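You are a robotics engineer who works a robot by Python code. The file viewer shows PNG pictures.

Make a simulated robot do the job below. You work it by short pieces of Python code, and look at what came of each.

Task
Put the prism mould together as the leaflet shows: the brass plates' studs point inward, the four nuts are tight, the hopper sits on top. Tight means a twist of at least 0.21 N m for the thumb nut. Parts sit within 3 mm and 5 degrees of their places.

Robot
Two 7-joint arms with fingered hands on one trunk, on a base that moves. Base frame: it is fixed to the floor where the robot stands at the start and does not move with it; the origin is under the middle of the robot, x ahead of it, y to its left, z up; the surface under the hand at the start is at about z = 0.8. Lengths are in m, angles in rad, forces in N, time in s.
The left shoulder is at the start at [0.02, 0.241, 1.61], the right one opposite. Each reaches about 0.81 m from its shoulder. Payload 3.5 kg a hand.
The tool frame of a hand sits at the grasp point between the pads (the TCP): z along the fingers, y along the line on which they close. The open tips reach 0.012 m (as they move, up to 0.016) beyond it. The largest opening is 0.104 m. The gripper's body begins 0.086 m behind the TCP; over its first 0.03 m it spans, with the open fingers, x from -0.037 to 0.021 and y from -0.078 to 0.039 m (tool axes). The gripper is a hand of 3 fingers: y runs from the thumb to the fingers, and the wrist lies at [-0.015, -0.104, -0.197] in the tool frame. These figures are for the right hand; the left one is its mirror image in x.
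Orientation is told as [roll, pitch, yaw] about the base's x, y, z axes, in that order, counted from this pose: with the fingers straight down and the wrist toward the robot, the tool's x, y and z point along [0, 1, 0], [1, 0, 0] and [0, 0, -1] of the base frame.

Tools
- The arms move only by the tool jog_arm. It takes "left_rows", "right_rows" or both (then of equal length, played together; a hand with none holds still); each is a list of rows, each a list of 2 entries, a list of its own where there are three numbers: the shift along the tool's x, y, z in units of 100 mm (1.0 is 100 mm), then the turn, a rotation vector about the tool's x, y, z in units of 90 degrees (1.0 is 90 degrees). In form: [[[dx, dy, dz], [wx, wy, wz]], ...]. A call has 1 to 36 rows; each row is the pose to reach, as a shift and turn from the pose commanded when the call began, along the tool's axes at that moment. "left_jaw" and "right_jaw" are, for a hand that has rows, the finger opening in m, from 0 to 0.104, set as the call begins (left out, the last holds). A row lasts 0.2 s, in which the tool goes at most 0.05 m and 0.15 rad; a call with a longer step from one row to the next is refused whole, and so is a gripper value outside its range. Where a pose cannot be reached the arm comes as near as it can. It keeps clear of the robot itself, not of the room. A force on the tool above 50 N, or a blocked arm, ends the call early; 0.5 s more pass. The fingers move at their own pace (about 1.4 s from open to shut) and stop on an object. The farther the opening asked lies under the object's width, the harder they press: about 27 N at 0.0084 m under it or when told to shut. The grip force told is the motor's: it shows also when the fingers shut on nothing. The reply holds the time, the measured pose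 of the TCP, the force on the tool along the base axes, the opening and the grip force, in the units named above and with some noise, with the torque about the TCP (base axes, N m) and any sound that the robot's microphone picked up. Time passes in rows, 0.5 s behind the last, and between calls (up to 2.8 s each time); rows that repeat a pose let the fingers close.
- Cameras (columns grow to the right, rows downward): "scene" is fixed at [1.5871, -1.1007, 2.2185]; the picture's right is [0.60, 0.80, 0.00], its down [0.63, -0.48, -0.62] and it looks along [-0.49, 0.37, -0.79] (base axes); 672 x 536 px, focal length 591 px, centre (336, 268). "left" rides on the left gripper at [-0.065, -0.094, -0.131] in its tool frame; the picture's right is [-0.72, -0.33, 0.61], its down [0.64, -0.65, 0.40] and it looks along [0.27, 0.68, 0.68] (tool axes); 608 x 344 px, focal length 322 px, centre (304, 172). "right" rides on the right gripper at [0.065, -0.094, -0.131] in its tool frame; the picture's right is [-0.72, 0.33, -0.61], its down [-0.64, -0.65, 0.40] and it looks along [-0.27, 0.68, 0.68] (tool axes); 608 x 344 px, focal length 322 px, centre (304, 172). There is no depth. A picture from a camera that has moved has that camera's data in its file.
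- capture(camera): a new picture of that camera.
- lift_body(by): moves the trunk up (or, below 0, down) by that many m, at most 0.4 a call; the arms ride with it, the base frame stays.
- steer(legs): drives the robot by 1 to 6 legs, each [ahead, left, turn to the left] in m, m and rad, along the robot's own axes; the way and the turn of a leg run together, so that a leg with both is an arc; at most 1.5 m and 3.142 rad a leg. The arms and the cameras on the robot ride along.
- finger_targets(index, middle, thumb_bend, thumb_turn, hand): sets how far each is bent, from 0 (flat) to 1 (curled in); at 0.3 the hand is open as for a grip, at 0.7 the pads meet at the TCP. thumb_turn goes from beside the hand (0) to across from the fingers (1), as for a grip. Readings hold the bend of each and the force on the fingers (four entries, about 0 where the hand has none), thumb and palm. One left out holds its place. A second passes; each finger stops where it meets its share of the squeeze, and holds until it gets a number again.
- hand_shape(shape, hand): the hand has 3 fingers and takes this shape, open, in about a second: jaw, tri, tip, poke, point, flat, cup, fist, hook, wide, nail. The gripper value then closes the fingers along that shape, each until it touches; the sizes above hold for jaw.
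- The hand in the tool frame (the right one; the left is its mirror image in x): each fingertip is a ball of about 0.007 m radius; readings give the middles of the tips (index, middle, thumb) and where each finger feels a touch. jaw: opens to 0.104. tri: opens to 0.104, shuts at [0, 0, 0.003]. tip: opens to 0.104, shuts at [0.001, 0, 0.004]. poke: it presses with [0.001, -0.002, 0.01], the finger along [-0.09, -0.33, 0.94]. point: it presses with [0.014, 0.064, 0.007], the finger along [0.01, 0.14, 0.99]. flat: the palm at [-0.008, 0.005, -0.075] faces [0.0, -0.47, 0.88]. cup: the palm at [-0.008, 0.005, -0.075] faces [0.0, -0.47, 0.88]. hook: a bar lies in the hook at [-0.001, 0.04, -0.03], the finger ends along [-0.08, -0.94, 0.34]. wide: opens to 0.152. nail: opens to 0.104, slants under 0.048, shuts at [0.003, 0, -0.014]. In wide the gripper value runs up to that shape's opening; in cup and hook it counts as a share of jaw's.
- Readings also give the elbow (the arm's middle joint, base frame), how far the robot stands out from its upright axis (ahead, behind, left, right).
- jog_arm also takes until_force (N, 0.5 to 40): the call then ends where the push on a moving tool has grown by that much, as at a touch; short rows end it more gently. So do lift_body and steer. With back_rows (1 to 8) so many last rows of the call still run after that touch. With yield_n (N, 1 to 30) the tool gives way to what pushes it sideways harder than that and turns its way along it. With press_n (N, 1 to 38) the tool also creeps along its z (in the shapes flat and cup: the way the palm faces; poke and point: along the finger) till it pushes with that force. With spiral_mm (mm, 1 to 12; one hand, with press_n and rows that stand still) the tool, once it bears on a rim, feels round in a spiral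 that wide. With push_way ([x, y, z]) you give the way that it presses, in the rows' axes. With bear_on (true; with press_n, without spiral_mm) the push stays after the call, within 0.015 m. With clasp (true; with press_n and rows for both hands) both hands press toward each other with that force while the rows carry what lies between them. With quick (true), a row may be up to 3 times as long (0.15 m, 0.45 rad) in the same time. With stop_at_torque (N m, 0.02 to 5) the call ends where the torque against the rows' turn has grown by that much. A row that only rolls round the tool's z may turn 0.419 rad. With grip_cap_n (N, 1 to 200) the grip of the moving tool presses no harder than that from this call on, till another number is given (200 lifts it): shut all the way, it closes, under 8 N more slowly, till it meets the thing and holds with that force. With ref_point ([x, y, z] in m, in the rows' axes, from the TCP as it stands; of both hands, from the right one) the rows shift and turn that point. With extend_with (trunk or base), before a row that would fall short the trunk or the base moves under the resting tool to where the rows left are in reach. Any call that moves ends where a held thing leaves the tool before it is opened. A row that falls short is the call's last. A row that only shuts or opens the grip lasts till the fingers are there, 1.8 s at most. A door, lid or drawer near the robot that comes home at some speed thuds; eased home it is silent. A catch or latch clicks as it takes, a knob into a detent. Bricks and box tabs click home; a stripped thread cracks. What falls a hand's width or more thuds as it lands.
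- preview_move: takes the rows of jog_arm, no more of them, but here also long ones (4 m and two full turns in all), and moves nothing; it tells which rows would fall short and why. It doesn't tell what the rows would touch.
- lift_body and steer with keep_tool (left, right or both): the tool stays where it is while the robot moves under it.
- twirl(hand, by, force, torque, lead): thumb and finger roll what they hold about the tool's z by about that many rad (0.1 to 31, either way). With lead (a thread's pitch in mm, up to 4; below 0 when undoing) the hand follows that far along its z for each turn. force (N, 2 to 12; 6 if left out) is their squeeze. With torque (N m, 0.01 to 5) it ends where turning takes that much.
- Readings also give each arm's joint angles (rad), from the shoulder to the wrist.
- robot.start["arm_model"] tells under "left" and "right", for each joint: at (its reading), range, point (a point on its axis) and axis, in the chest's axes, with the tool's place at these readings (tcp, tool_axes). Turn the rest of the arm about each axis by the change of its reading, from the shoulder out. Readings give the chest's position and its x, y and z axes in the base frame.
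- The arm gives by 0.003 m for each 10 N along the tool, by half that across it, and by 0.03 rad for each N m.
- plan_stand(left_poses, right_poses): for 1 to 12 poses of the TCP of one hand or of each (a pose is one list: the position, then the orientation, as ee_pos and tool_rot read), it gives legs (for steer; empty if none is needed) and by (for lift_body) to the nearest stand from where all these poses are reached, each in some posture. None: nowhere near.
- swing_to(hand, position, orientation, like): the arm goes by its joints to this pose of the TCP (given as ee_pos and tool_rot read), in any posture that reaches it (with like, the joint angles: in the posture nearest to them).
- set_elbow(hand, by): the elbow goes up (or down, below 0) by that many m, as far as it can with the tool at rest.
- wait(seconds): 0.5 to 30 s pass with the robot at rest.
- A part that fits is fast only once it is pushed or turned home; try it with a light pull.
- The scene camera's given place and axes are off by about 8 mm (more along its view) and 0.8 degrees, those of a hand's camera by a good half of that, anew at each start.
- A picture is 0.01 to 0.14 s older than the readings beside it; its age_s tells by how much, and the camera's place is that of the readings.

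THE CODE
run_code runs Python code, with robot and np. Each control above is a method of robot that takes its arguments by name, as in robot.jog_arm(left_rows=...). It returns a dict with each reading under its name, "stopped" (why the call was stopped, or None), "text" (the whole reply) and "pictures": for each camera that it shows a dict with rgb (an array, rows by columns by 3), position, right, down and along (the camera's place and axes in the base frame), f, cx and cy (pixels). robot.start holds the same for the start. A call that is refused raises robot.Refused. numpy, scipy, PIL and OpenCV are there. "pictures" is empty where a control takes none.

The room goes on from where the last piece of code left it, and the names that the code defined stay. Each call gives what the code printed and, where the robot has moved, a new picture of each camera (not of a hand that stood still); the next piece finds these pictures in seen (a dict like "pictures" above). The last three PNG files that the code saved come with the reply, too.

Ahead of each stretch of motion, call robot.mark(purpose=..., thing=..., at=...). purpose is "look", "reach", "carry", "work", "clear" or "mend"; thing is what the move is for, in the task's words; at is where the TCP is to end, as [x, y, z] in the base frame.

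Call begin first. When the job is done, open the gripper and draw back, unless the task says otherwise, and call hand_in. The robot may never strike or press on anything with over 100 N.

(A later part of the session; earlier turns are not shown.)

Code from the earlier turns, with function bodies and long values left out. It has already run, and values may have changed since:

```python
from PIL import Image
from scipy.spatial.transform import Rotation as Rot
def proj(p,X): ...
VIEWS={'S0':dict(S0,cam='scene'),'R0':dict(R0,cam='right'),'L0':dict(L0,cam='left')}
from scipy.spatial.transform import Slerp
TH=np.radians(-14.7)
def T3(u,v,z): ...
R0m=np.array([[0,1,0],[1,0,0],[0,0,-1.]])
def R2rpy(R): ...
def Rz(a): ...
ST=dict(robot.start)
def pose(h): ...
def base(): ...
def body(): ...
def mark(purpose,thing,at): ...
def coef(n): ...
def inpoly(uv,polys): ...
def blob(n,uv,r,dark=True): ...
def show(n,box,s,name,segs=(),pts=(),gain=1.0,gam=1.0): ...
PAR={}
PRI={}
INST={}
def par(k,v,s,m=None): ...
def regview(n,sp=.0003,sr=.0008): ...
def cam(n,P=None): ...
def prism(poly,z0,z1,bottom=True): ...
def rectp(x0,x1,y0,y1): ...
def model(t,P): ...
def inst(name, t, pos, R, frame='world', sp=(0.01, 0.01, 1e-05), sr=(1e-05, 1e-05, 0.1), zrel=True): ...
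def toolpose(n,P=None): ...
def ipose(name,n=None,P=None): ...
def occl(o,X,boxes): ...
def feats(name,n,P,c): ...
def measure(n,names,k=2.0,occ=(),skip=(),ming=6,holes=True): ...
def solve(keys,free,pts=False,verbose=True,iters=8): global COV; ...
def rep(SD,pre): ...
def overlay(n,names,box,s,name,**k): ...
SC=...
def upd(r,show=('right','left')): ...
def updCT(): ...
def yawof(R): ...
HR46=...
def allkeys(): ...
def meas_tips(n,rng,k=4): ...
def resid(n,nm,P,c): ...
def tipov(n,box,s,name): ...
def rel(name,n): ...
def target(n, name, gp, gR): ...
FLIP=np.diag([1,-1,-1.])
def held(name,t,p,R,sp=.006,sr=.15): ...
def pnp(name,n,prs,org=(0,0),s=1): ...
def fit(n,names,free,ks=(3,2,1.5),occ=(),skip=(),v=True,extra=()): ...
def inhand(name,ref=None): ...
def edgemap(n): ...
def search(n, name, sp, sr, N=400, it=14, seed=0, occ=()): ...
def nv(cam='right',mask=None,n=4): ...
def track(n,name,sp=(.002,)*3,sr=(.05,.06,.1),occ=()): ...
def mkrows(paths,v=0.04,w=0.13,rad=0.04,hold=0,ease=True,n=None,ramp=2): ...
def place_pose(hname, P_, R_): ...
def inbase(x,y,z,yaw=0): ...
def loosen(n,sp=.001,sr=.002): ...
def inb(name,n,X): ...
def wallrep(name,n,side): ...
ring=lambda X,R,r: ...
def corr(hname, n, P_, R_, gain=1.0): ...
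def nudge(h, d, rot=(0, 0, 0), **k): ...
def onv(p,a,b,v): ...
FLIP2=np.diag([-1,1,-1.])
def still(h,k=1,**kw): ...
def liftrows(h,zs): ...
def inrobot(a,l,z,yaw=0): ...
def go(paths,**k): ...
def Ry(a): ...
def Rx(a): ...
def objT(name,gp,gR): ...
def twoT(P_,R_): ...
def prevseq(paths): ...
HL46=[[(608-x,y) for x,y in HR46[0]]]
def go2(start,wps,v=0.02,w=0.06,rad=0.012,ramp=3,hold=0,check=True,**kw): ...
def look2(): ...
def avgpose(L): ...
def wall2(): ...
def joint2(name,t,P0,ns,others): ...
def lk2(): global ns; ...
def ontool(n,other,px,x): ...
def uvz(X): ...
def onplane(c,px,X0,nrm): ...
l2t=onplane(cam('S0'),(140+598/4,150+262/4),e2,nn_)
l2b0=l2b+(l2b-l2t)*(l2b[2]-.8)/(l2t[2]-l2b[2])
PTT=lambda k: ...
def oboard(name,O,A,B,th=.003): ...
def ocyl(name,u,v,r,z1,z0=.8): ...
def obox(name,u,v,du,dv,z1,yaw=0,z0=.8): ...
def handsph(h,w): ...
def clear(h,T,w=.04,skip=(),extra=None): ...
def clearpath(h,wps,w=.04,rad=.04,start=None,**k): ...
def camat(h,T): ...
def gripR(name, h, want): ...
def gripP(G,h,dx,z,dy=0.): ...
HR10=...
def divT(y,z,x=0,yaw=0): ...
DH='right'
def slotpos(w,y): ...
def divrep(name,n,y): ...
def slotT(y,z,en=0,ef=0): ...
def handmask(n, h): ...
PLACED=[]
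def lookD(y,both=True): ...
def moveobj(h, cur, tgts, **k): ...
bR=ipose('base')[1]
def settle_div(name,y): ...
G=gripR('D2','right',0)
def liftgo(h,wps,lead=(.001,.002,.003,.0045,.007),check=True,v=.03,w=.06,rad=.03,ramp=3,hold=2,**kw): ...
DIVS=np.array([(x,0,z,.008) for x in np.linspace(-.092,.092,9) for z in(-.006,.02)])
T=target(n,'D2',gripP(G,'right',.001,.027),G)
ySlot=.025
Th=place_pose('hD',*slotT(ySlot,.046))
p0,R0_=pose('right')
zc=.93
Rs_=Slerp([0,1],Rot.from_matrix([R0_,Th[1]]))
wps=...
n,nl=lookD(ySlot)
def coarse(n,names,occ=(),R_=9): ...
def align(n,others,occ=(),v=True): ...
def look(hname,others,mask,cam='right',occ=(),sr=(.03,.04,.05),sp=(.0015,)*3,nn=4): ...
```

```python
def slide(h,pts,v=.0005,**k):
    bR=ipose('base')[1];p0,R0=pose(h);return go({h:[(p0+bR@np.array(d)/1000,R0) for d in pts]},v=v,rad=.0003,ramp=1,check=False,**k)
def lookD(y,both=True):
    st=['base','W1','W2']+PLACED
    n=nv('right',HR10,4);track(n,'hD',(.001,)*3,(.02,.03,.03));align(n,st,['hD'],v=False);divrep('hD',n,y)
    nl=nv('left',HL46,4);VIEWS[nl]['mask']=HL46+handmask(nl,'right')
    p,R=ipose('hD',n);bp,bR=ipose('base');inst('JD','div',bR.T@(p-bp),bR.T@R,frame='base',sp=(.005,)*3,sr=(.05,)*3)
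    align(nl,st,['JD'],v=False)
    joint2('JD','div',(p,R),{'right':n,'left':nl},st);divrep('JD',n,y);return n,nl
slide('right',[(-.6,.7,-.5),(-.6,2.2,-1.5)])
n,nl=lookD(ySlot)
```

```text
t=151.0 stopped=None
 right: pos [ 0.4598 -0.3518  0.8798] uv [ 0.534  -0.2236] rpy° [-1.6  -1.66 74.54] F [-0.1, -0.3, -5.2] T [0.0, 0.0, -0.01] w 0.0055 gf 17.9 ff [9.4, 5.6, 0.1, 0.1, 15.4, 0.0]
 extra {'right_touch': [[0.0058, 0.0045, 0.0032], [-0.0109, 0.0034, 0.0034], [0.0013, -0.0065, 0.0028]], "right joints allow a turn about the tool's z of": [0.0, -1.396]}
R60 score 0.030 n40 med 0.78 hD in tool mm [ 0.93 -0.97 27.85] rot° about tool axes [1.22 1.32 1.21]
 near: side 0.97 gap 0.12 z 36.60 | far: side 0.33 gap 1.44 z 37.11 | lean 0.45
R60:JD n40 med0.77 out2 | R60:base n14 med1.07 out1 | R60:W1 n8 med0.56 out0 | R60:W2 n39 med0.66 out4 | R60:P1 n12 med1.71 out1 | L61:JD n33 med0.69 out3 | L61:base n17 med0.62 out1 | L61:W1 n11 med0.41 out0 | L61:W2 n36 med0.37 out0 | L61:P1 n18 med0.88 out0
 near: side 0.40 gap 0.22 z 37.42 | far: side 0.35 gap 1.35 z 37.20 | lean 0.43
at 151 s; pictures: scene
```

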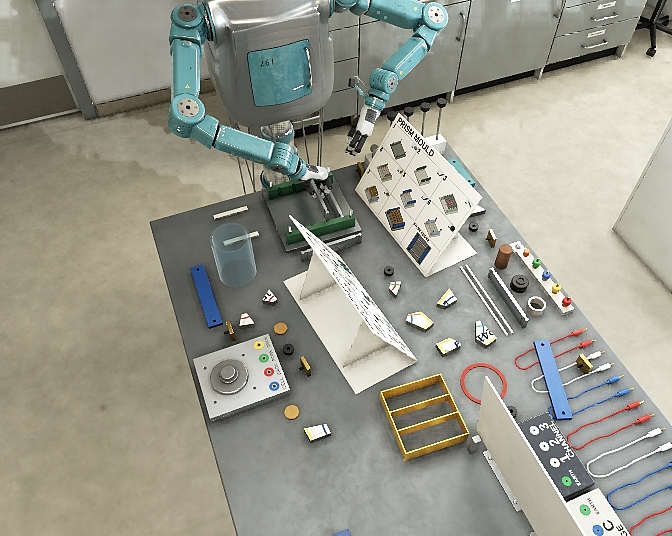

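```python
p0,R0_=pose('right')
go({'right':[(p0+bR@[-.0003,-.0003,-.004],R0_),(p0+bR@[-.0004,-.0003,-.041],R0_)]},v=.004,ramp=2,until_force=7)
n,nl=lookD(ySlot)
# leaflet 2's near edge, from the left camera and the right one
show('L47',(200,0,380,130),7,'a.png')
G=gripR('D3','right',0)
for dx in(0,.004):
  for ro in(0,10,20,30):
    for pi_ in(0,5,10):
        T=objT('D3',gripP(G,'right',.001-dx,.028),G);R=Rz(TH)@Rx(-ro)@Ry(-pi_)@Rz(-TH)@T[1]
        wr=T[0]+R@[-.015,-.104,-.197];sh=np.array(ST['chest position'])+np.array(ST['chest axes']).T@[.02,-.2405,0]
        print(dx,ro,pi_,clear('right',(T[0],R),.018)[:2],np.linalg.norm(wr-sh).round(3))
```

```text
t=153.6 stopped=None
 right: pos [ 0.4592 -0.3514  0.8415] uv [ 0.5333 -0.2234] rpy° [-1.72 -1.89 74.6 ] F [0.8, -0.2, 0.3] T [0.05, -0.03, -0.01] w 0.0051 gf 17.6 ff [10.3, 6.3, 0.0, 0.1, 16.4, 0.0]
 extra {'right_touch': [[0.006, 0.0035, 0.0026], [-0.0112, 0.0043, 0.0044], [-0.0006, -0.0057, 0.0029]], "right joints allow a turn about the tool's z of": [0.0, -1.047]}
R62 score 0.029 n35 med 0.75 hD in tool mm [ 0.81 -1.18 27.49] rot° about tool axes [1.02 1.43 1.16]
 near: side 0.63 gap -0.15 z -0.28 | far: side 0.25 gap 1.72 z 0.41 | lean 0.18
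R62:JD n35 med0.72 out1 | R62:base n9 med1.84 out3 | R62:W1 n8 med0.55 out0 | R62:W2 n39 med1.34 out5 | R62:P1 n23 med1.28 out2 | L63:JD n21 med0.59 out1 | L63:base n14 med0.88 out0 | L63:W1 n12 med0.52 out2 | L63:W2 n38 med0.34 out1 | L63:P1 n18 med0.83 out1
 near: side 0.18 gap -0.13 z 0.30 | far: side 0.35 gap 1.69 z 0.39 | lean 0.12
0 0 0 [(-0.01, 'leaf2', 5), (0.0107, 'wall1', 12)] 0.57
0 0 5 [(-0.0095, 'leaf2', 5), (0.0056, 'wall1', 12)] 0.562
0 0 10 [(-0.0069, 'leaf2', 5), (0.0006, 'wall1', 12)] 0.555
0 10 0 [(-0.0051, 'leaf2', 5), (0.0102, 'wall1', 12)] 0.583
0 10 5 [(-0.0047, 'leaf2', 3), (0.0051, 'wall1', 12)] 0.574
0 10 10 [(-0.0038, 'leaf2', 3), (0.0002, 'wall1', 12)] 0.567
0 20 0 [(-0.0058, 'leaf2', 3), (0.0088, 'wall1', 12)] 0.601
0 20 5 [(-0.0051, 'leaf2', 3), (0.0039, 'wall1', 12)] 0.591
0 20 10 [(-0.0041, 'leaf2', 3), (-0.0008, 'wall1', 12)] 0.582
0 30 0 [(-0.0061, 'leaf2', 3), (0.0069, 'wall1', 12)] 0.621
0 30 5 [(-0.0054, 'leaf2', 3), (0.0023, 'wall1', 12)] 0.61
0 30 10 [(-0.0044, 'leaf2', 3), (-0.002, 'wall1', 12)] 0.601
0.004 0 0 [(-0.0078, 'leaf2', 5), (0.0106, 'wall1', 12)] 0.572
0.004 0 5 [(-0.0061, 'leaf2', 5), (0.0055, 'wall1', 12)] 0.563
0.004 0 10 [(-0.0042, 'leaf2', 5), (0.0005, 'wall1', 12)] 0.556
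0.004 10 0 [(-0.0061, 'leaf2', 3), (0.0101, 'wall1', 12)] 0.585
0.004 10 5 [(-0.0052, 'leaf2', 3), (0.005, 'wall1', 12)] 0.576
0.004 10 10 [(-0.0042, 'leaf2', 3), (0.0001, 'wall1', 12)] 0.568
0.004 20 0 [(-0.0063, 'leaf2', 3), (0.0087, 'wall1', 12)] 0.602
0.004 20 5 [(-0.0055, 'leaf2', 3), (0.0038, 'wall1', 12)] 0.592
0.004 20 10 [(-0.0044, 'leaf2', 3), (-0.0009, 'wall1', 12)] 0.584
0.004 30 0 [(-0.0066, 'leaf2', 3), (0.0068, 'wall1', 12)] 0.623
0.004 30 5 [(-0.0052, 'leaf2', 3), (0.0022, 'wall1', 12)] 0.612
0.004 30 10 [(-0.0032, 'leaf2', 3), (-0.0021, 'wall1', 12)] 0.603
at 154 s; pictures: scene, right, a.png
```

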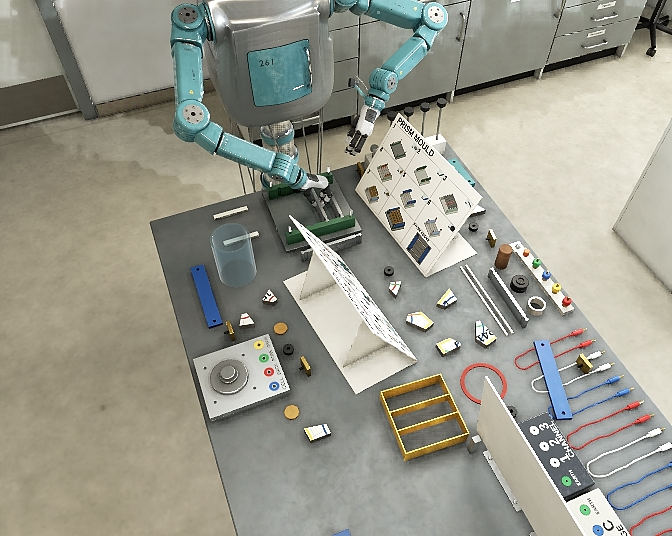

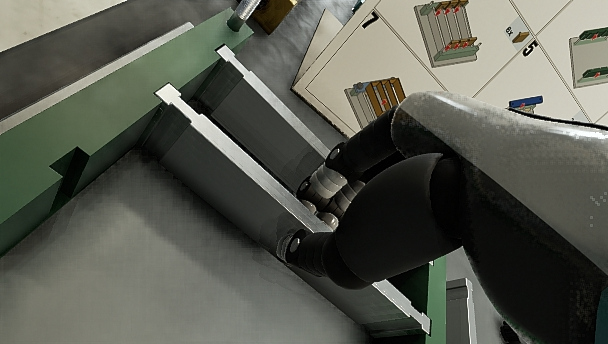

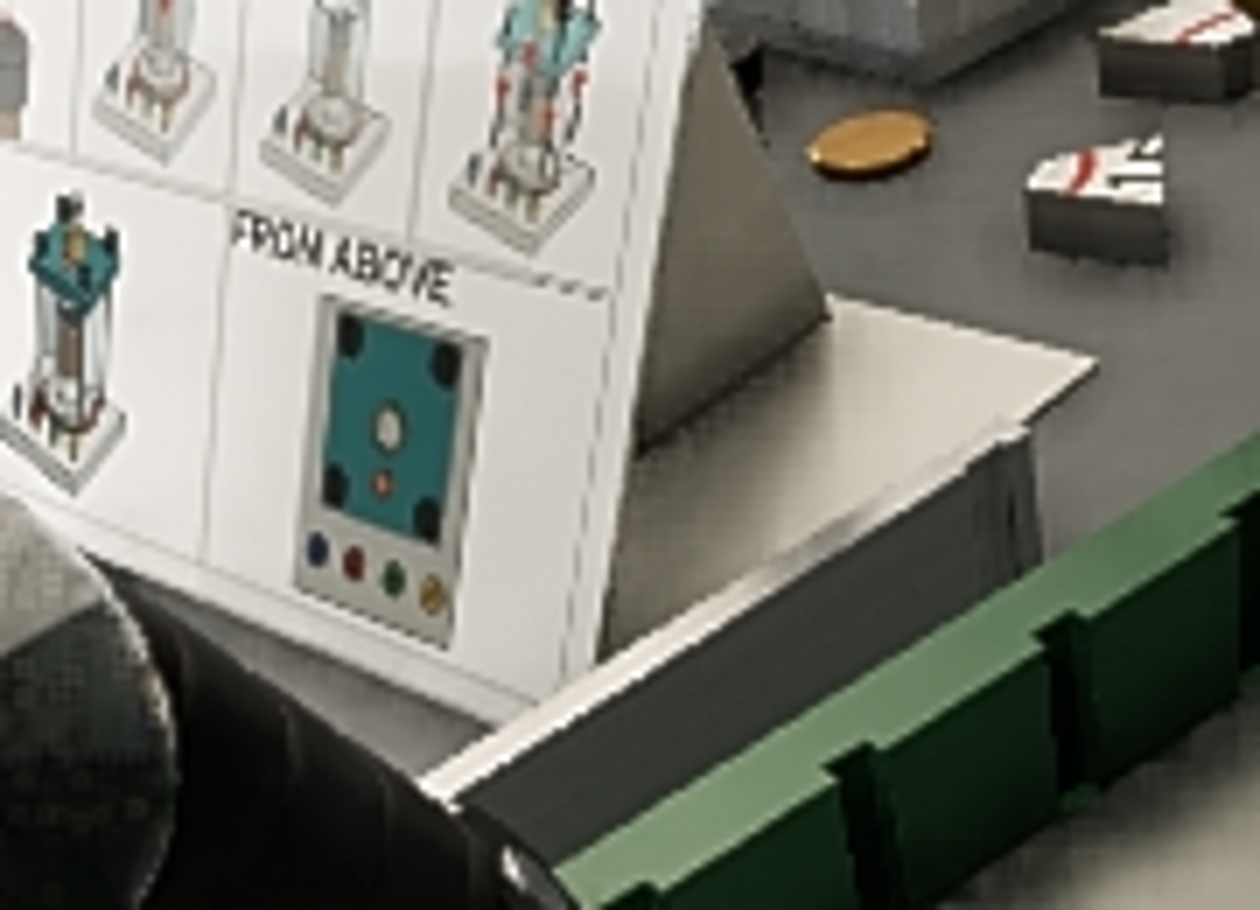

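```python
settle_div('P2',ySlot)
ims=[]
for m,box in(('L47',(250,0,330,120)),('R22',(100,0,220,60)),('R34',(295,0,375,100)),('L35',(250,0,330,100)),('R28',(300,0,420,110))):
    c=cam(m);ims.append(show(m,box,5,None,[(proj(c,l2b0),proj(c,l2b0+(l2t-l2b0)*.6))],gam=.9))
W=Image.new('RGB',(1450,1160));W.paste(ims[0],(0,0));W.paste(ims[2],(420,0));W.paste(ims[3],(840,0));W.paste(ims[1],(0,610));W.paste(ims[4],(620,610));W.save('a.png')
```

```text
at 154 s; pictures: a.png
```

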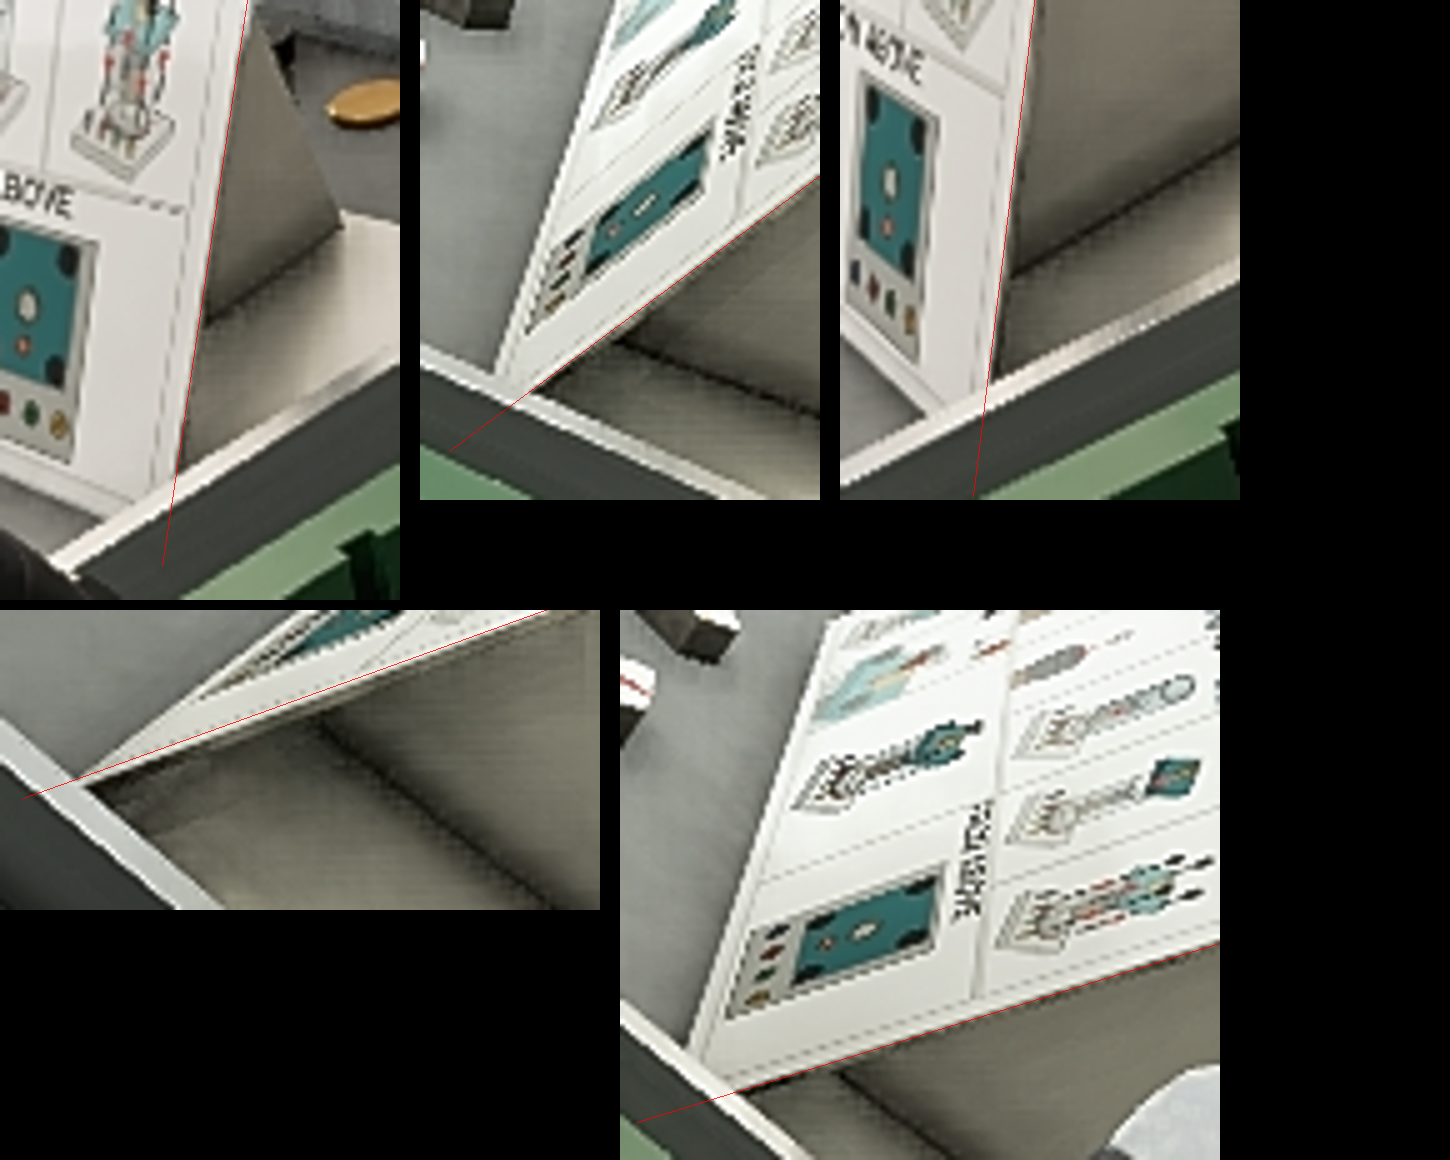

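```python
G=gripR('D3','left',0);print(G.diagonal(),np.degrees(yawof(ipose('D3')[1])-TH))
off=.042
pre=objT('D3',[off,0,.072],G);fin=objT('D3',[off,0,.028],G);fin2=objT('D3',[2*off,0,.028],G)
print(uvz(fin[0]),clear('left',fin,.024),clear('left',pre,.03))
RV=(T3(.44,-.43,.96),Rz(TH+np.radians(20))@Rx(30)@R0m)
p0,R0_=pose('right')
pr=[(p0+[0,0,.08],R0_),RV];pl=[(T3(.62,-.16,.95),Slerp([0,1],Rot.from_matrix([pose('left')[1],pre[1]]))(.8).as_matrix()),(pre[0]+[0,0,.035],pre[1]),pre]
print(clearpath('right',pr,.026),clearpath('left',pl,.03))
prevseq({'right':[pr[0],RV,RV,RV,RV,RV,RV],'left':[pose('left'),pose('left')]+pl+[fin,fin2]})
```

```text
[ 1. -1. -1.] 90.36590794507599
[ 0.708  -0.2029  0.8281] [(0.0086, 'wall1', 12), (0.0174, 'leaf2', 0), (0.0351, 'post11', 13)] [(0.032, 'wall1', 10), (0.0393, 'leaf2', 0), (0.0449, 'post11', 12)]
[(0.0584, 'post-1-1', 10), (0.0759, 'wall-1', 4), (0.0765, 'wall1', 5), (0.0868, 'post-11', 4)] [(0.032, 'wall1', 10), (0.0391, 'knob0', 16), (0.0393, 'leaf2', 0), (0.04, 'post11', 10)]
every row is in reach
left fingertips at the last pose, as now bent (base frame): [[0.664, -0.346, 0.824], [0.668, -0.33, 0.825], [0.618, -0.328, 0.825]]
right fingertips at the last pose, as now bent (base frame): [[0.325, -0.52, 0.957], [0.327, -0.534, 0.949], [0.306, -0.526, 0.956]]
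at 154 s; pictures: scene
```

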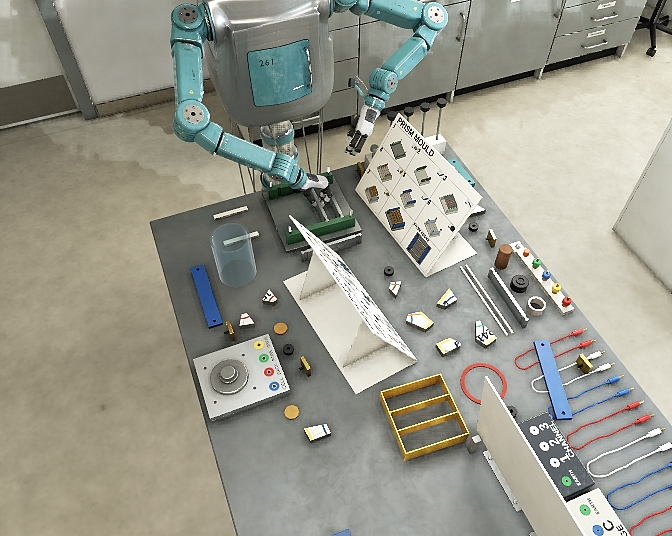

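```python
off=.033
pre=objT('D3',[off,0,.072],G);fin=objT('D3',[off,0,.029],G);fin2=objT('D3',[2*off,0,.029],G)
print(clear('left',fin,.022),clear('left',fin2,.022))
pl=[(T3(.62,-.16,.95),Slerp([0,1],Rot.from_matrix([pose('left')[1],pre[1]]))(.8).as_matrix()),(pre[0]+[0,0,.035],pre[1]),pre]
mark('clear','second steel divider',p0+[0,0,.08])
still('right',1,right_jaw=0.026)
def stagger(a,b,delay):
    A=list(a.values())[0];B=[[[0,0,0],[0,0,0]]]*delay+list(b.values())[0];N=max(len(A),len(B))
    return {list(a)[0]:A+[A[-1]]*(N-len(A)),list(b)[0]:B+[B[-1]]*(N-len(B))}
def run(rows,**kw):
    t=robot.preview_move(**rows)['text']
    if 'every row is in reach' not in t:raise RuntimeError(t)
    r=upd(robot.jog_arm(**rows,**kw),[k[:-5] for k in rows])
    if r['stopped']:raise RuntimeError(r['stopped'])
    return r
mark('reach','third steel divider',fin[0])
run(stagger(mkrows({'right':pr},rad=.03),mkrows({'left':pl},v=.035,rad=.03,hold=1),6),left_jaw=0.022);body()
HL10=[[(608-x,y) for x,y in HR10[0]]]
nl=nv('left',HL46,5);align(nl,['D3','W1','base']);SC[nl]=['D3','W1','base']
p,R=rel('D3',nl);print(p,np.degrees(Rot.from_matrix(R@G).as_rotvec()));overlay(nl,['D3','W1'],(200,0,608,344),3,'a.png',gam=.7)
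```

```text
[(0.0099, 'wall1', 12), (0.011, 'leaf2', 0), (0.0431, 'post11', 13)] [(0.0091, 'wall1', 12), (0.0174, 'post11', 12), (0.0383, 'leaf2', 0)]
t=156.2 stopped=None
 right: pos [ 0.4591 -0.3517  0.8418] uv [ 0.5333 -0.2237] rpy° [-1.72 -1.78 74.48] F [-0.6, -0.6, 1.0] T [0.03, 0.03, 0.01] w 0.0262 gf 0.1 ff [0.1, 0.7, 0.0, 0.0, 0.1, 0.0]
 extra {'left_mean force': [-0.04, -0.18, -0.09], 'right_mean force': [-0.12, -0.43, -0.57], 'right_touch': [None, [-0.011, 0.0451, -0.0098], None], "right joints allow a turn about the tool's z of": [0.0, -1.047]}
t=160.2 stopped=None
 right: pos [ 0.3173 -0.5281  0.9556] uv [ 0.4409 -0.4303] rpy° [29.85 -0.11  5.56] F [0.6, -0.1, -0.3] T [-0.03, 0.01, -0.01] w 0.0262 gf 0.1 ff [0.0, 0.0, 0.0, 0.0, 0.1, 0.0]
 left: pos [ 0.6307 -0.385   0.8721] uv [ 0.7078 -0.2124] rpy° [  0.    -0.11 -14.32] F [0.2, 0.5, 0.3] T [-0.02, -0.01, -0.01] w 0.023 gf 0.1 ff [0.0, 0.1, 0.1, 0.0, 0.0, 0.0]
 extra {"left joints allow a turn about the tool's z of": [0.524, -0.349], "right joints allow a turn about the tool's z of": [0.0, 0.0]}
base uv [ 0.0926 -0.2194] hd -13.98 chest [ 0.1183 -0.2195] 1.2934 [[0.9678, -0.2424, -0.0682], [0.243, 0.97, 0.0], [0.0662, -0.0166, 0.9977]] out [0.67, 0.24, 0.296, 0.599] trunk [-0.387, 0.367]
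  right q [1.192, 1.4, -1.766, 2.203, 1.107, -0.314, 0.752] elbow [ 0.2156 -0.753 ] 1.2515
  left q [1.145, -0.051, -1.454, 0.754, 0.536, -0.927, 1.098] elbow [ 0.4023 -0.0179] 1.155
L64:D3 n24 med1.01 out3 | L64:W1 n8 med0.89 out0 | L64:base n4 med3.73 out2
[-0.0329  0.0002  0.0727] [ 0.2253  0.0909 -0.1079]
at 160 s; pictures: scene, right, left, a.png
```

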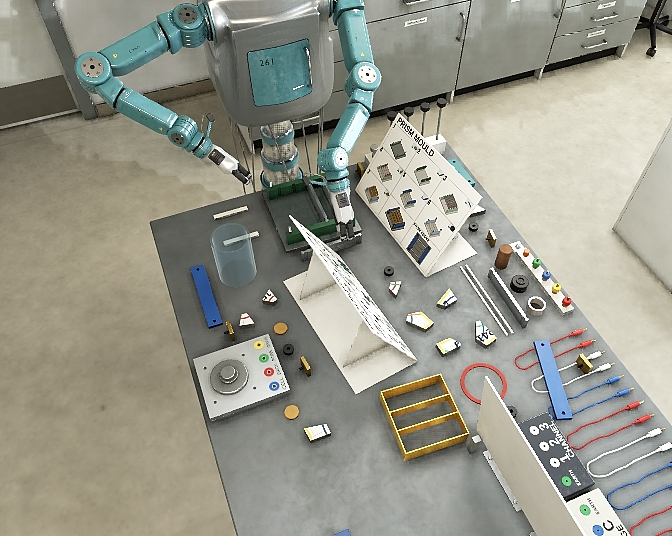

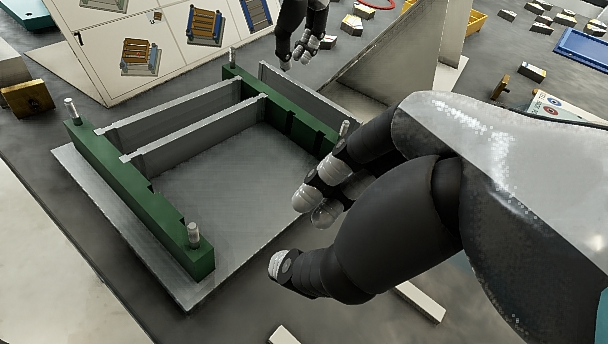

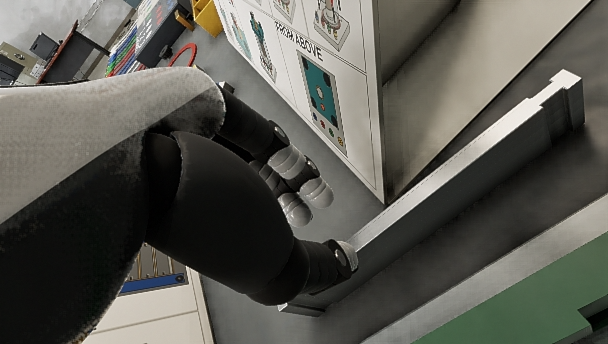

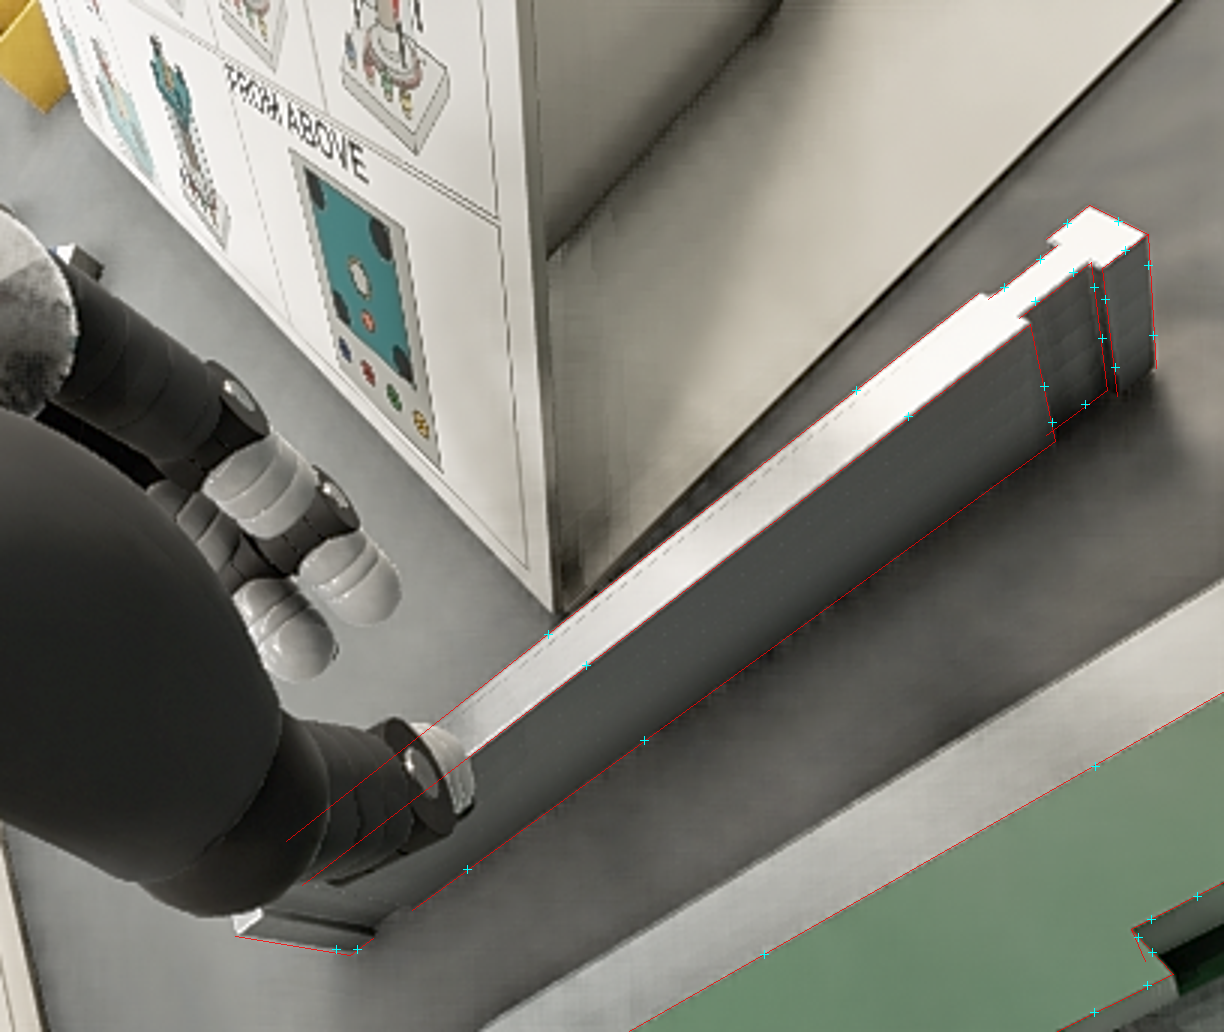

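```python
_hs=handsph
def handsph(h,w):
    S=_hs(h,w);S[3,1]+=.0075;S[5,1]+=.007;S[7,1]+=.003;return S
T=target(nl,'D3',[off,0,.029],G);print((T[0]-pose('left')[0])*1000,clear('left',T,.022))
go({'left':[T]},v=0.015,hold=1)
still('left',1,left_jaw=0.0,grip_cap_n=12)
mark('work','third steel divider',T[0]+ipose('D3')[1][:,0]*off)
p0,R0_=pose('left');go({'left':[(p0+ipose('D3')[1][:,0]*off+[0,0,.0005],R0_)]},v=.008,hold=1)
nl=nv('left',HL10,5);align(nl,['W1','base'],v=False)
PAR['o.D3.0']+=off;PRI['o.D3.0']=(PAR['o.D3.0'],.01)
for m in list(SC):
    if 'D3' in SC[m]:SC[m].remove('D3')
fit(nl,['D3'],['o.D3.'],ks=(4,3,2,1.5));p,R=rel('D3',nl);print(p,np.degrees(Rot.from_matrix(R@G).as_rotvec()),uvz(ipose('D3')[0]));overlay(nl,['D3','W1'],(200,0,608,344),3,'a.png',gam=.7)
```

```text
[  0.3843  -0.0686 -43.6566] [(0.0096, 'wall1', 12), (0.0103, 'leaf2', 0), (0.0435, 'post11', 13)]
t=161.5 stopped=None
 left: pos [ 0.6308 -0.3832  0.8288] uv [ 0.7074 -0.2106] rpy° [  0.     0.46 -14.38] F [0.2, -0.2, 0.0] T [-0.02, 0.0, 0.02] w 0.023 gf 0.1 ff [0.0, 0.0, 0.1, 0.0, 0.1, 0.1]
 extra {"left joints allow a turn about the tool's z of": [0.349, 0.0]}
t=162.9 stopped=None
 left: pos [ 0.6315 -0.3829  0.8299] uv [ 0.708  -0.2101] rpy° [  0.     0.34 -14.27] F [0.7, -0.6, 0.5] T [-0.02, -0.01, 0.01] w 0.006 gf 12.0 ff [9.1, 2.8, 0.1, 0.0, 10.6, 0.0]
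 extra {'left_mean force': [0.84, -0.27, 0.42], 'left_touch': [[-0.0059, 0.0044, 0.004], [0.0113, 0.0041, 0.0045], [-0.0002, -0.0057, 0.0033]], 'right_mean force': [-0.04, 0.17, 0.0], "left joints allow a turn about the tool's z of": [0.349, 0.0]}
t=164.6 stopped=None
 left: pos [ 0.6374 -0.3518  0.8287] uv [ 0.7058 -0.1785] rpy° [  0.11   0.34 -14.27] F [-0.8, -2.5, 0.2] T [-0.03, 0.0, 0.02] w 0.005 gf 11.9 ff [8.9, 3.3, 0.1, 0.0, 11.6, 0.2]
 extra {'left_touch': [[-0.0063, 0.0047, 0.0042], [0.0102, 0.004, 0.004], [-0.0008, -0.0053, 0.0032]], "left joints allow a turn about the tool's z of": [0.349, -0.349]}
L65:D3 n18 med1.25 out3
[-0.0342  0.0026  0.0305] [-0.0526 -0.0808 -0.7004] [ 0.709  -0.2131  0.8001]
at 165 s; pictures: scene, left, a.png
```

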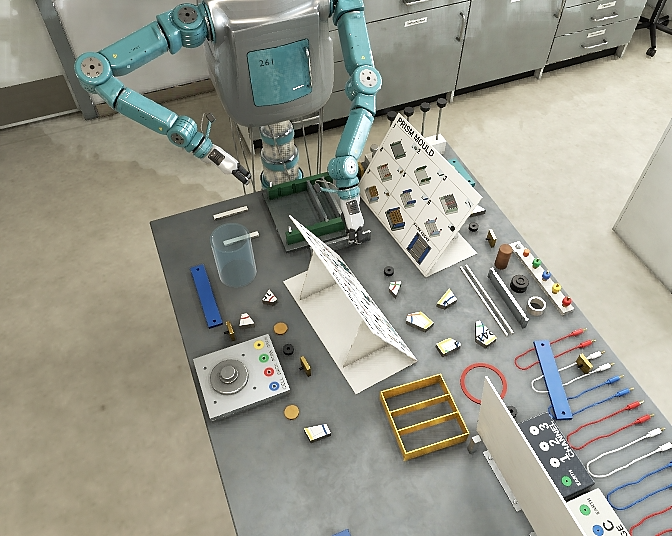

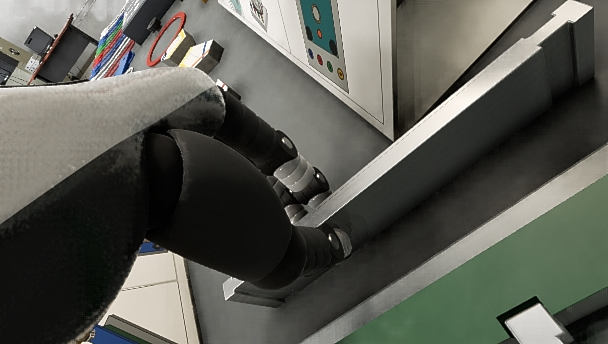

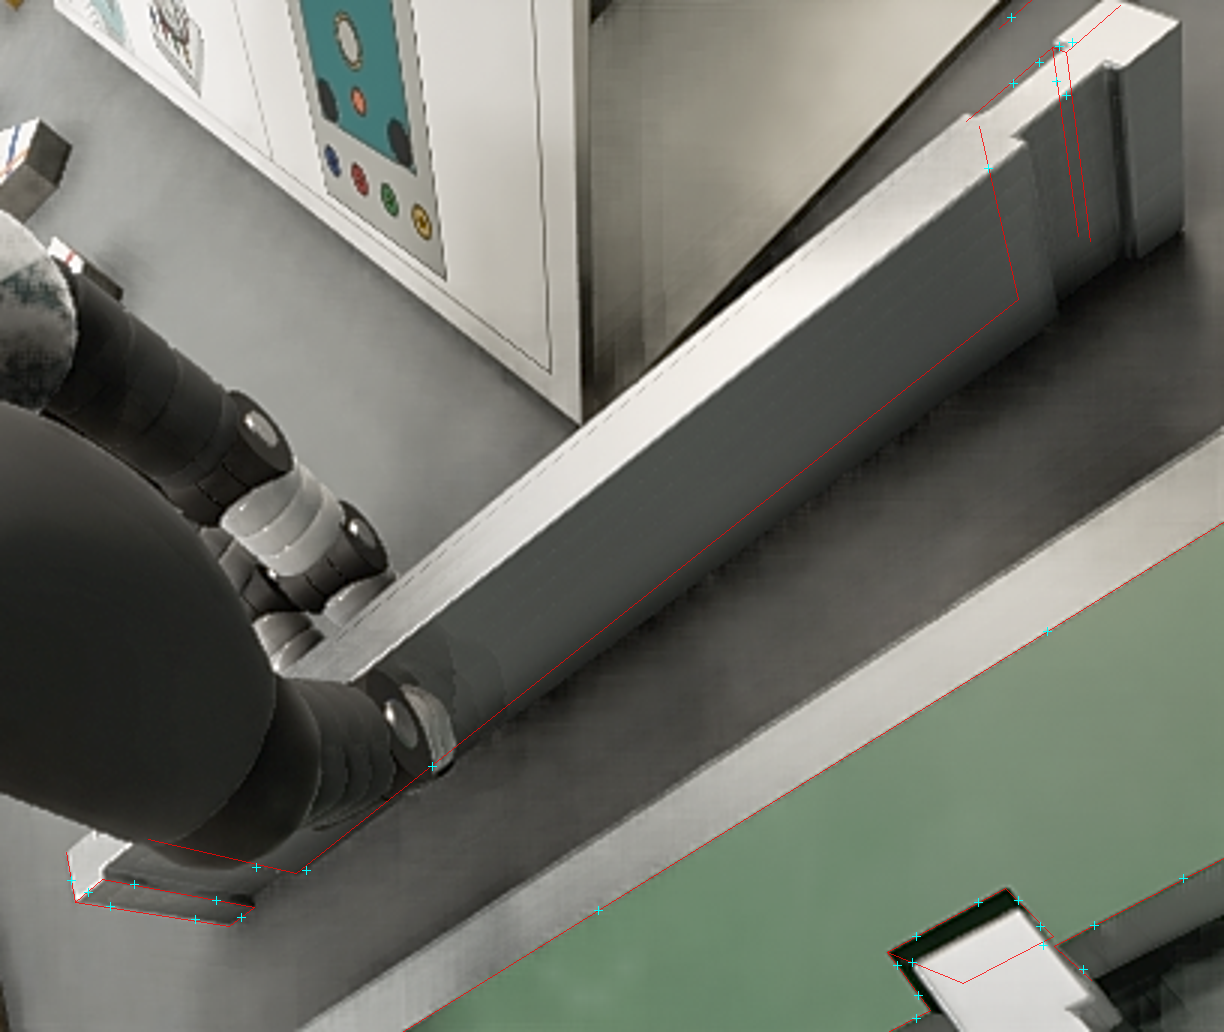

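```python
print(search(nl,'D3',(.002,.003,0),(0,0,.03),N=800));fit(nl,['D3'],['o.D3.'])
p,R=rel('D3',nl);print(p,np.degrees(Rot.from_matrix(R@G).as_rotvec()),uvz(ipose('D3')[0]))
r_=resid(nl,'D3',PAR,cam(nl));assert len(r_)>25 and np.median(np.abs(r_))<1.1
T=target(nl,'D3',gripP(G,'left',.001,.0275),G);print((T[0]-pose('left')[0])*1000,clear('left',T,.02))
mark('reach','third steel divider',T[0])
still('left',1,left_jaw=0.021)
go({'left':[T]},v=0.012,hold=1)
nl=nv('left',HL10,4);align(nl,['D3','W1'],v=True);p,R=rel('D3',nl);print(p,np.degrees(Rot.from_matrix(R@G).as_rotvec()))
```

```text
0.029170326038093556
L65:D3 n34 med0.98 out4
[-0.0346 -0.001   0.0305] [-0.0542 -0.0798  1.4921] [ 0.7054 -0.2136  0.8001]
[ -9.2943 -32.3003  -3.0326] [(0.0059, 'wall1', 12), (0.0111, 'leaf2', 0), (0.0405, 'post11', 13)]
t=165.8 stopped=None
 left: pos [ 0.6375 -0.3513  0.8285] uv [ 0.7058 -0.178 ] rpy° [  0.11   0.34 -14.27] F [0.8, 0.7, 0.5] T [-0.02, -0.01, 0.0] w 0.0195 gf 0.2 ff [0.0, 0.0, 0.1, 0.1, 0.1, 0.0]
 extra {'left_mean force': [-0.05, -0.86, 0.09], 'right_mean force': [0.09, 0.12, -0.06], "left joints allow a turn about the tool's z of": [0.349, -0.349]}
t=167.3 stopped=None
 left: pos [ 0.6285 -0.384   0.8257] uv [ 0.7054 -0.2119] rpy° [ -0.06   0.11 -15.64] F [-0.2, -1.2, -0.1] T [0.0, 0.02, -0.02] w 0.0199 gf 0.0 ff [0.0, 0.0, 0.1, 0.0, 0.0, 0.0]
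 extra {"left joints allow a turn about the tool's z of": [0.349, 0.0]}
L66:D3 n33 med0.86 out0 | L66:W1 n17 med0.80 out0
[-0.0001 -0.0003  0.0267] [-0.0497  0.2342  0.0768]
at 167 s; pictures: scene, left
```

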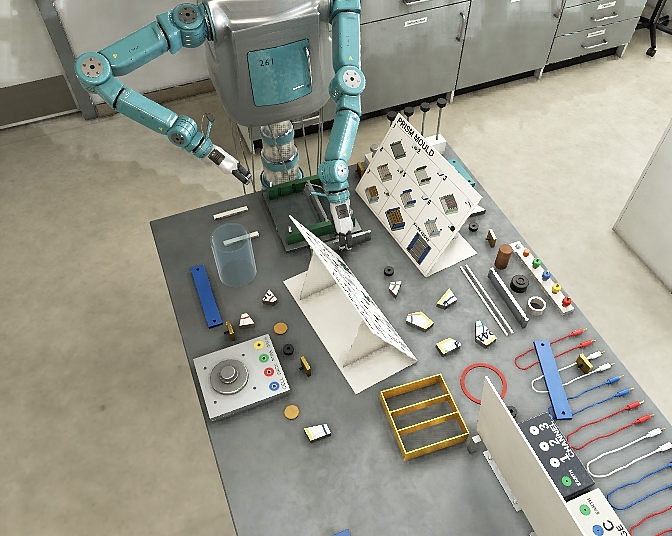

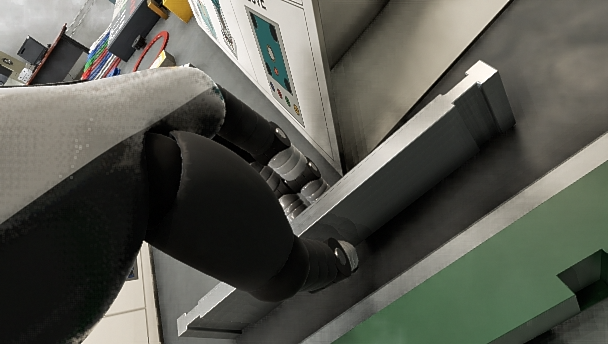

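```python
MK10={'right':HR10,'left':HL10};MK46={'right':HR46,'left':HL46}
def other(h):return 'left' if h=='right' else 'right'
def lookD(y,both=True):
    st=['base','W1','W2']+PLACED;h=DH;o=other(h)
    n=nv(h,MK10[h],4);track(n,'hD',(.001,)*3,(.02,.04,.04));align(n,st,['hD'],v=False);divrep('hD',n,y)
    p,R=ipose('hD',n);bp,bR=ipose('base');inst('JD','div',bR.T@(p-bp),bR.T@R,frame='base',sp=(.005,)*3,sr=(.05,)*3)
    if not both:return n,None
    m=nv(o,MK46[o],4);VIEWS[m]['mask']=MK46[o]+handmask(m,h)
    align(m,st,['JD'],v=False)
    joint2('JD','div',(p,R),{h:n,o:m},st);divrep('JD',n,y);return n,m
still('left',1,left_jaw=0.0,grip_cap_n=18)
DH='left';ySlot=-.025;mark('carry','third steel divider',inbase(0,ySlot,.027)[0])
held('hD','div',[-.0003,-.0007,.0272],Rx(1)@FLIP);DYAW=0
Th=place_pose('hD',*slotT(ySlot,.048));print(np.degrees(R2rpy(Th[1])));p0,R0_=pose('left');zc=.932
Rs_=Slerp([0,1],Rot.from_matrix([R0_,Th[1]]))
wps=[(np.array([*p0[:2],zc]),R0_),(T3(.60,-.235,zc),Rs_(.3).as_matrix()),(np.array([*Th[0][:2],zc]),Th[1]),Th]
print(clearpath('left',wps,.01,rad=.02,extra=DIVS))
liftgo('left',wps,v=.032,w=.1,rad=.02)
n,m=lookD(ySlot)
overlay(n,['base','W1','W2','JD']+PLACED,(140,20,608,344),3,'a.png',gam=.6)
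```

```text
t=168.4 stopped=None
 left: pos [ 0.6286 -0.3839  0.8256] uv [ 0.7054 -0.2118] rpy° [ -0.06   0.11 -15.64] F [0.7, -1.1, 0.2] T [-0.03, -0.03, -0.01] w 0.0024 gf 17.9 ff [11.1, 3.8, 0.0, 0.0, 14.1, 0.0]
 extra {'left_mean force': [0.23, -0.12, 0.84], 'left_touch': [[-0.005, 0.0032, 0.0052], [0.0106, 0.0028, 0.0042], [-0.0002, -0.0065, 0.0034]], 'right_mean force': [-0.03, -0.01, 0.12], "left joints allow a turn about the tool's z of": [0.349, 0.0]}
[  -0.       -1.     -106.4943]
[(0.0073, 'wall-1', 21), (0.0073, 'wall1', 37), (0.0139, 'leaf2', 2), (0.0196, 'post11', 37)]
30 rows
t=174.6 stopped=None
 left: pos [ 0.4477 -0.4029  0.8888] uv [ 0.5353 -0.2761] rpy° [  -0.29   -0.97 -106.74] F [0.4, -0.1, -5.7] T [-0.03, -0.03, 0.0] w 0.0019 gf 18.2 ff [12.2, 5.4, 0.0, 0.0, 17.0, 0.1]
 extra {'left_mean force': [-0.48, -0.1, -6.07], 'left_touch': [[-0.0087, 0.0031, 0.0036], [0.0125, 0.005, 0.0027], [-0.0011, -0.0068, 0.0034]], 'right_mean force': [0.04, -0.03, 0.09], "left joints allow a turn about the tool's z of": [0.873, -2.618]}
L67 score 0.030 n42 med 0.52 hD in tool mm [-0.87 -3.25 28.93] rot° about tool axes [5.37 0.99 4.77]
 near: side 10.98 gap 2.21 z 46.19 | far: side -6.13 gap 0.23 z 48.06 | lean -5.27
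L67:JD n42 med0.58 out1 | L67:base n13 med1.39 out3 | L67:W1 n9 med0.54 out0 | L67:W2 n27 med0.41 out1 | L67:P2 n18 med0.52 out0 | R68:JD n33 med0.75 out1 | R68:base n17 med0.71 out0 | R68:W1 n15 med0.12 out0 | R68:W2 n32 med0.35 out0 | R68:P1 n16 med1.19 out2 | R68:P2 n9 med0.41 out0
 near: side 10.98 gap 2.17 z 46.13 | far: side -6.05 gap 0.26 z 48.11 | lean -5.34
at 175 s; pictures: scene, left, a.png
```

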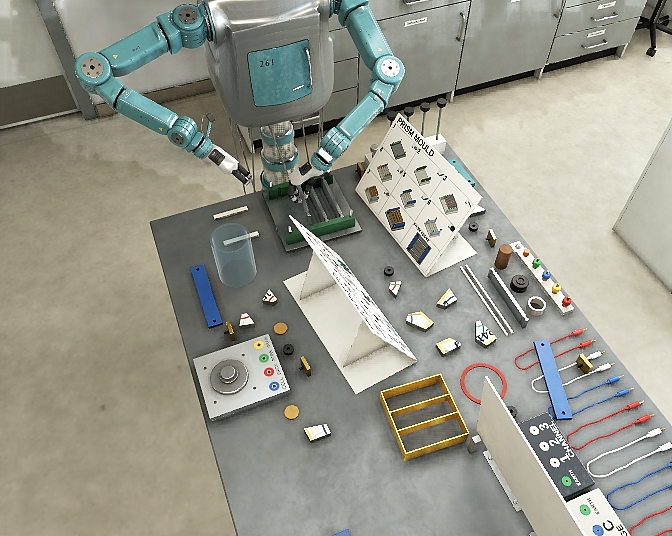

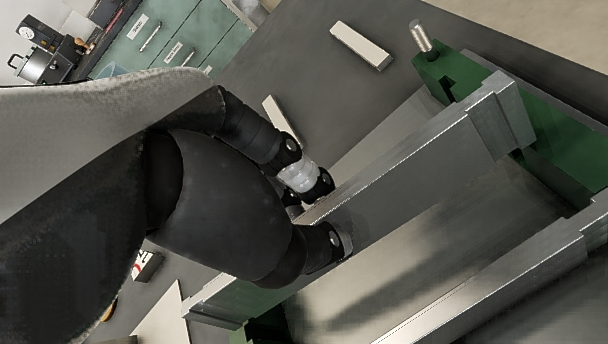

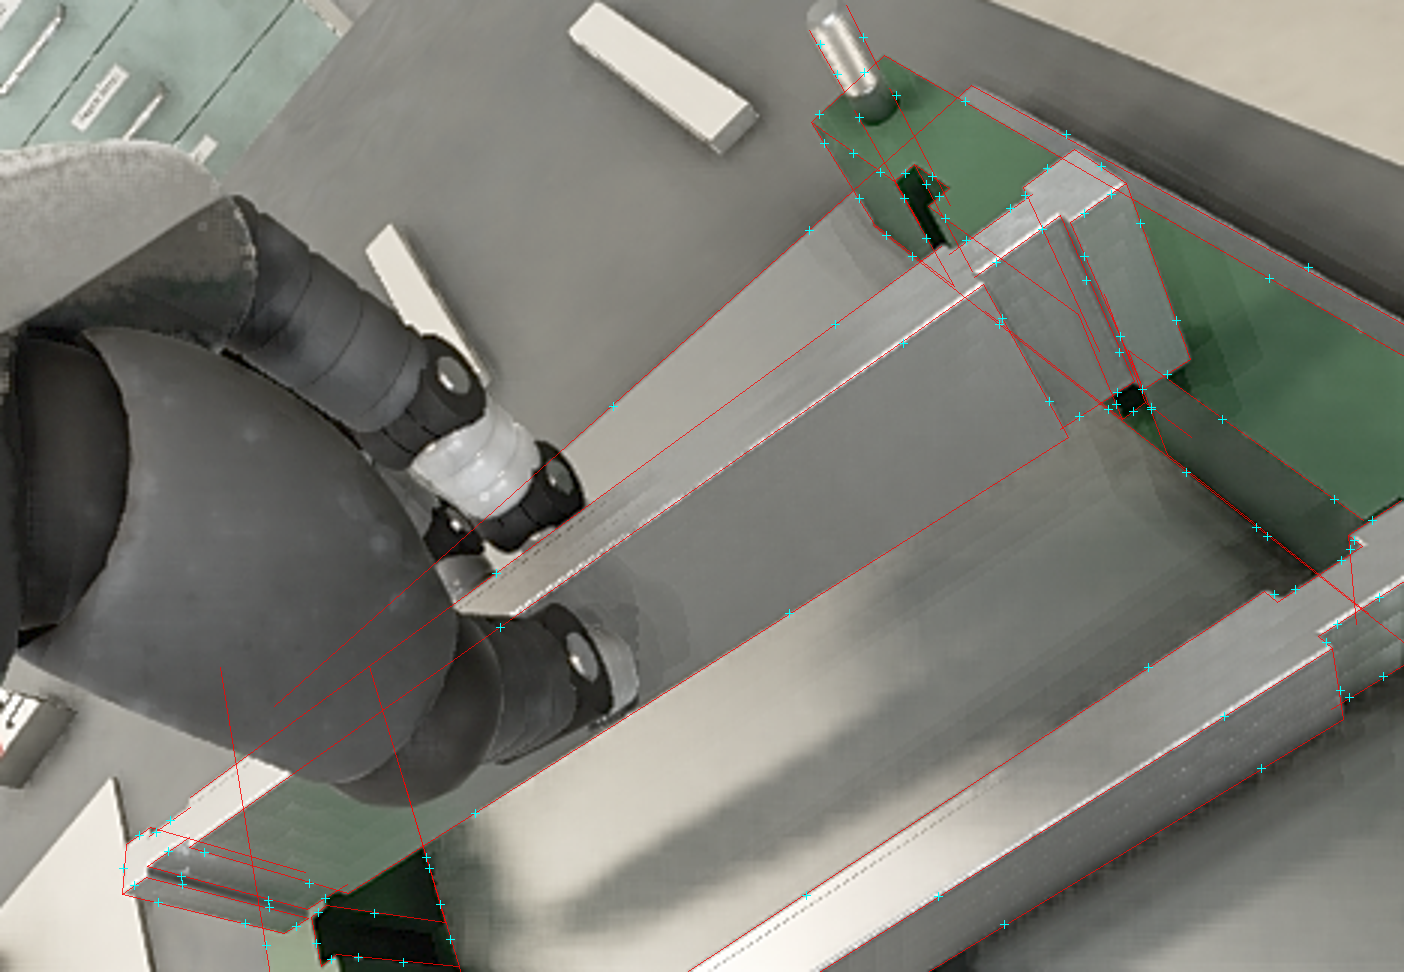

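```python
upd(robot.wait(seconds=0.5),['left']);print(ST['left_fingertips'])
n,m=lookD(ySlot)
```

```text
t=175.1 stopped=None
 left: pos [ 0.4477 -0.4028  0.8889] uv [ 0.5353 -0.276 ] rpy° [  -0.29   -0.97 -106.74] F [0.4, -0.2, -5.5] T [-0.03, -0.02, 0.0] w 0.0022 gf 17.9 ff [12.0, 5.6, 0.0, 0.0, 17.1, 0.1]
 extra {'left_mean force': [-0.39, 0.21, -5.68], 'left_touch': [[-0.0083, 0.0028, 0.0032], [0.0115, 0.0057, 0.0028], [-0.0018, -0.007, 0.0041]], 'right_mean force': [-0.1, -0.1, -0.12]}
[[-0.0101, 0.0067, 0.0056], [0.0113, 0.009, 0.0041], [-0.0011, -0.0112, 0.0029]]
L69 score 0.030 n41 med 0.57 hD in tool mm [-0.84 -3.22 28.98] rot° about tool axes [5.3  1.25 4.79]
 near: side 11.22 gap 2.32 z 45.96 | far: side -5.82 gap 0.12 z 48.74 | lean -5.22
L69:JD n40 med0.58 out0 | L69:base n13 med1.43 out3 | L69:W1 n7 med0.45 out0 | L69:W2 n27 med0.46 out2 | L69:P2 n19 med0.56 out1 | R70:JD n34 med0.71 out1 | R70:base n17 med0.79 out0 | R70:W1 n15 med0.17 out0 | R70:W2 n33 med0.31 out0 | R70:P1 n16 med1.08 out2 | R70:P2 n9 med0.37 out0
 near: side 11.23 gap 2.24 z 45.91 | far: side -5.77 gap 0.20 z 48.77 | lean -5.27
at 175 s; pictures: scene
```

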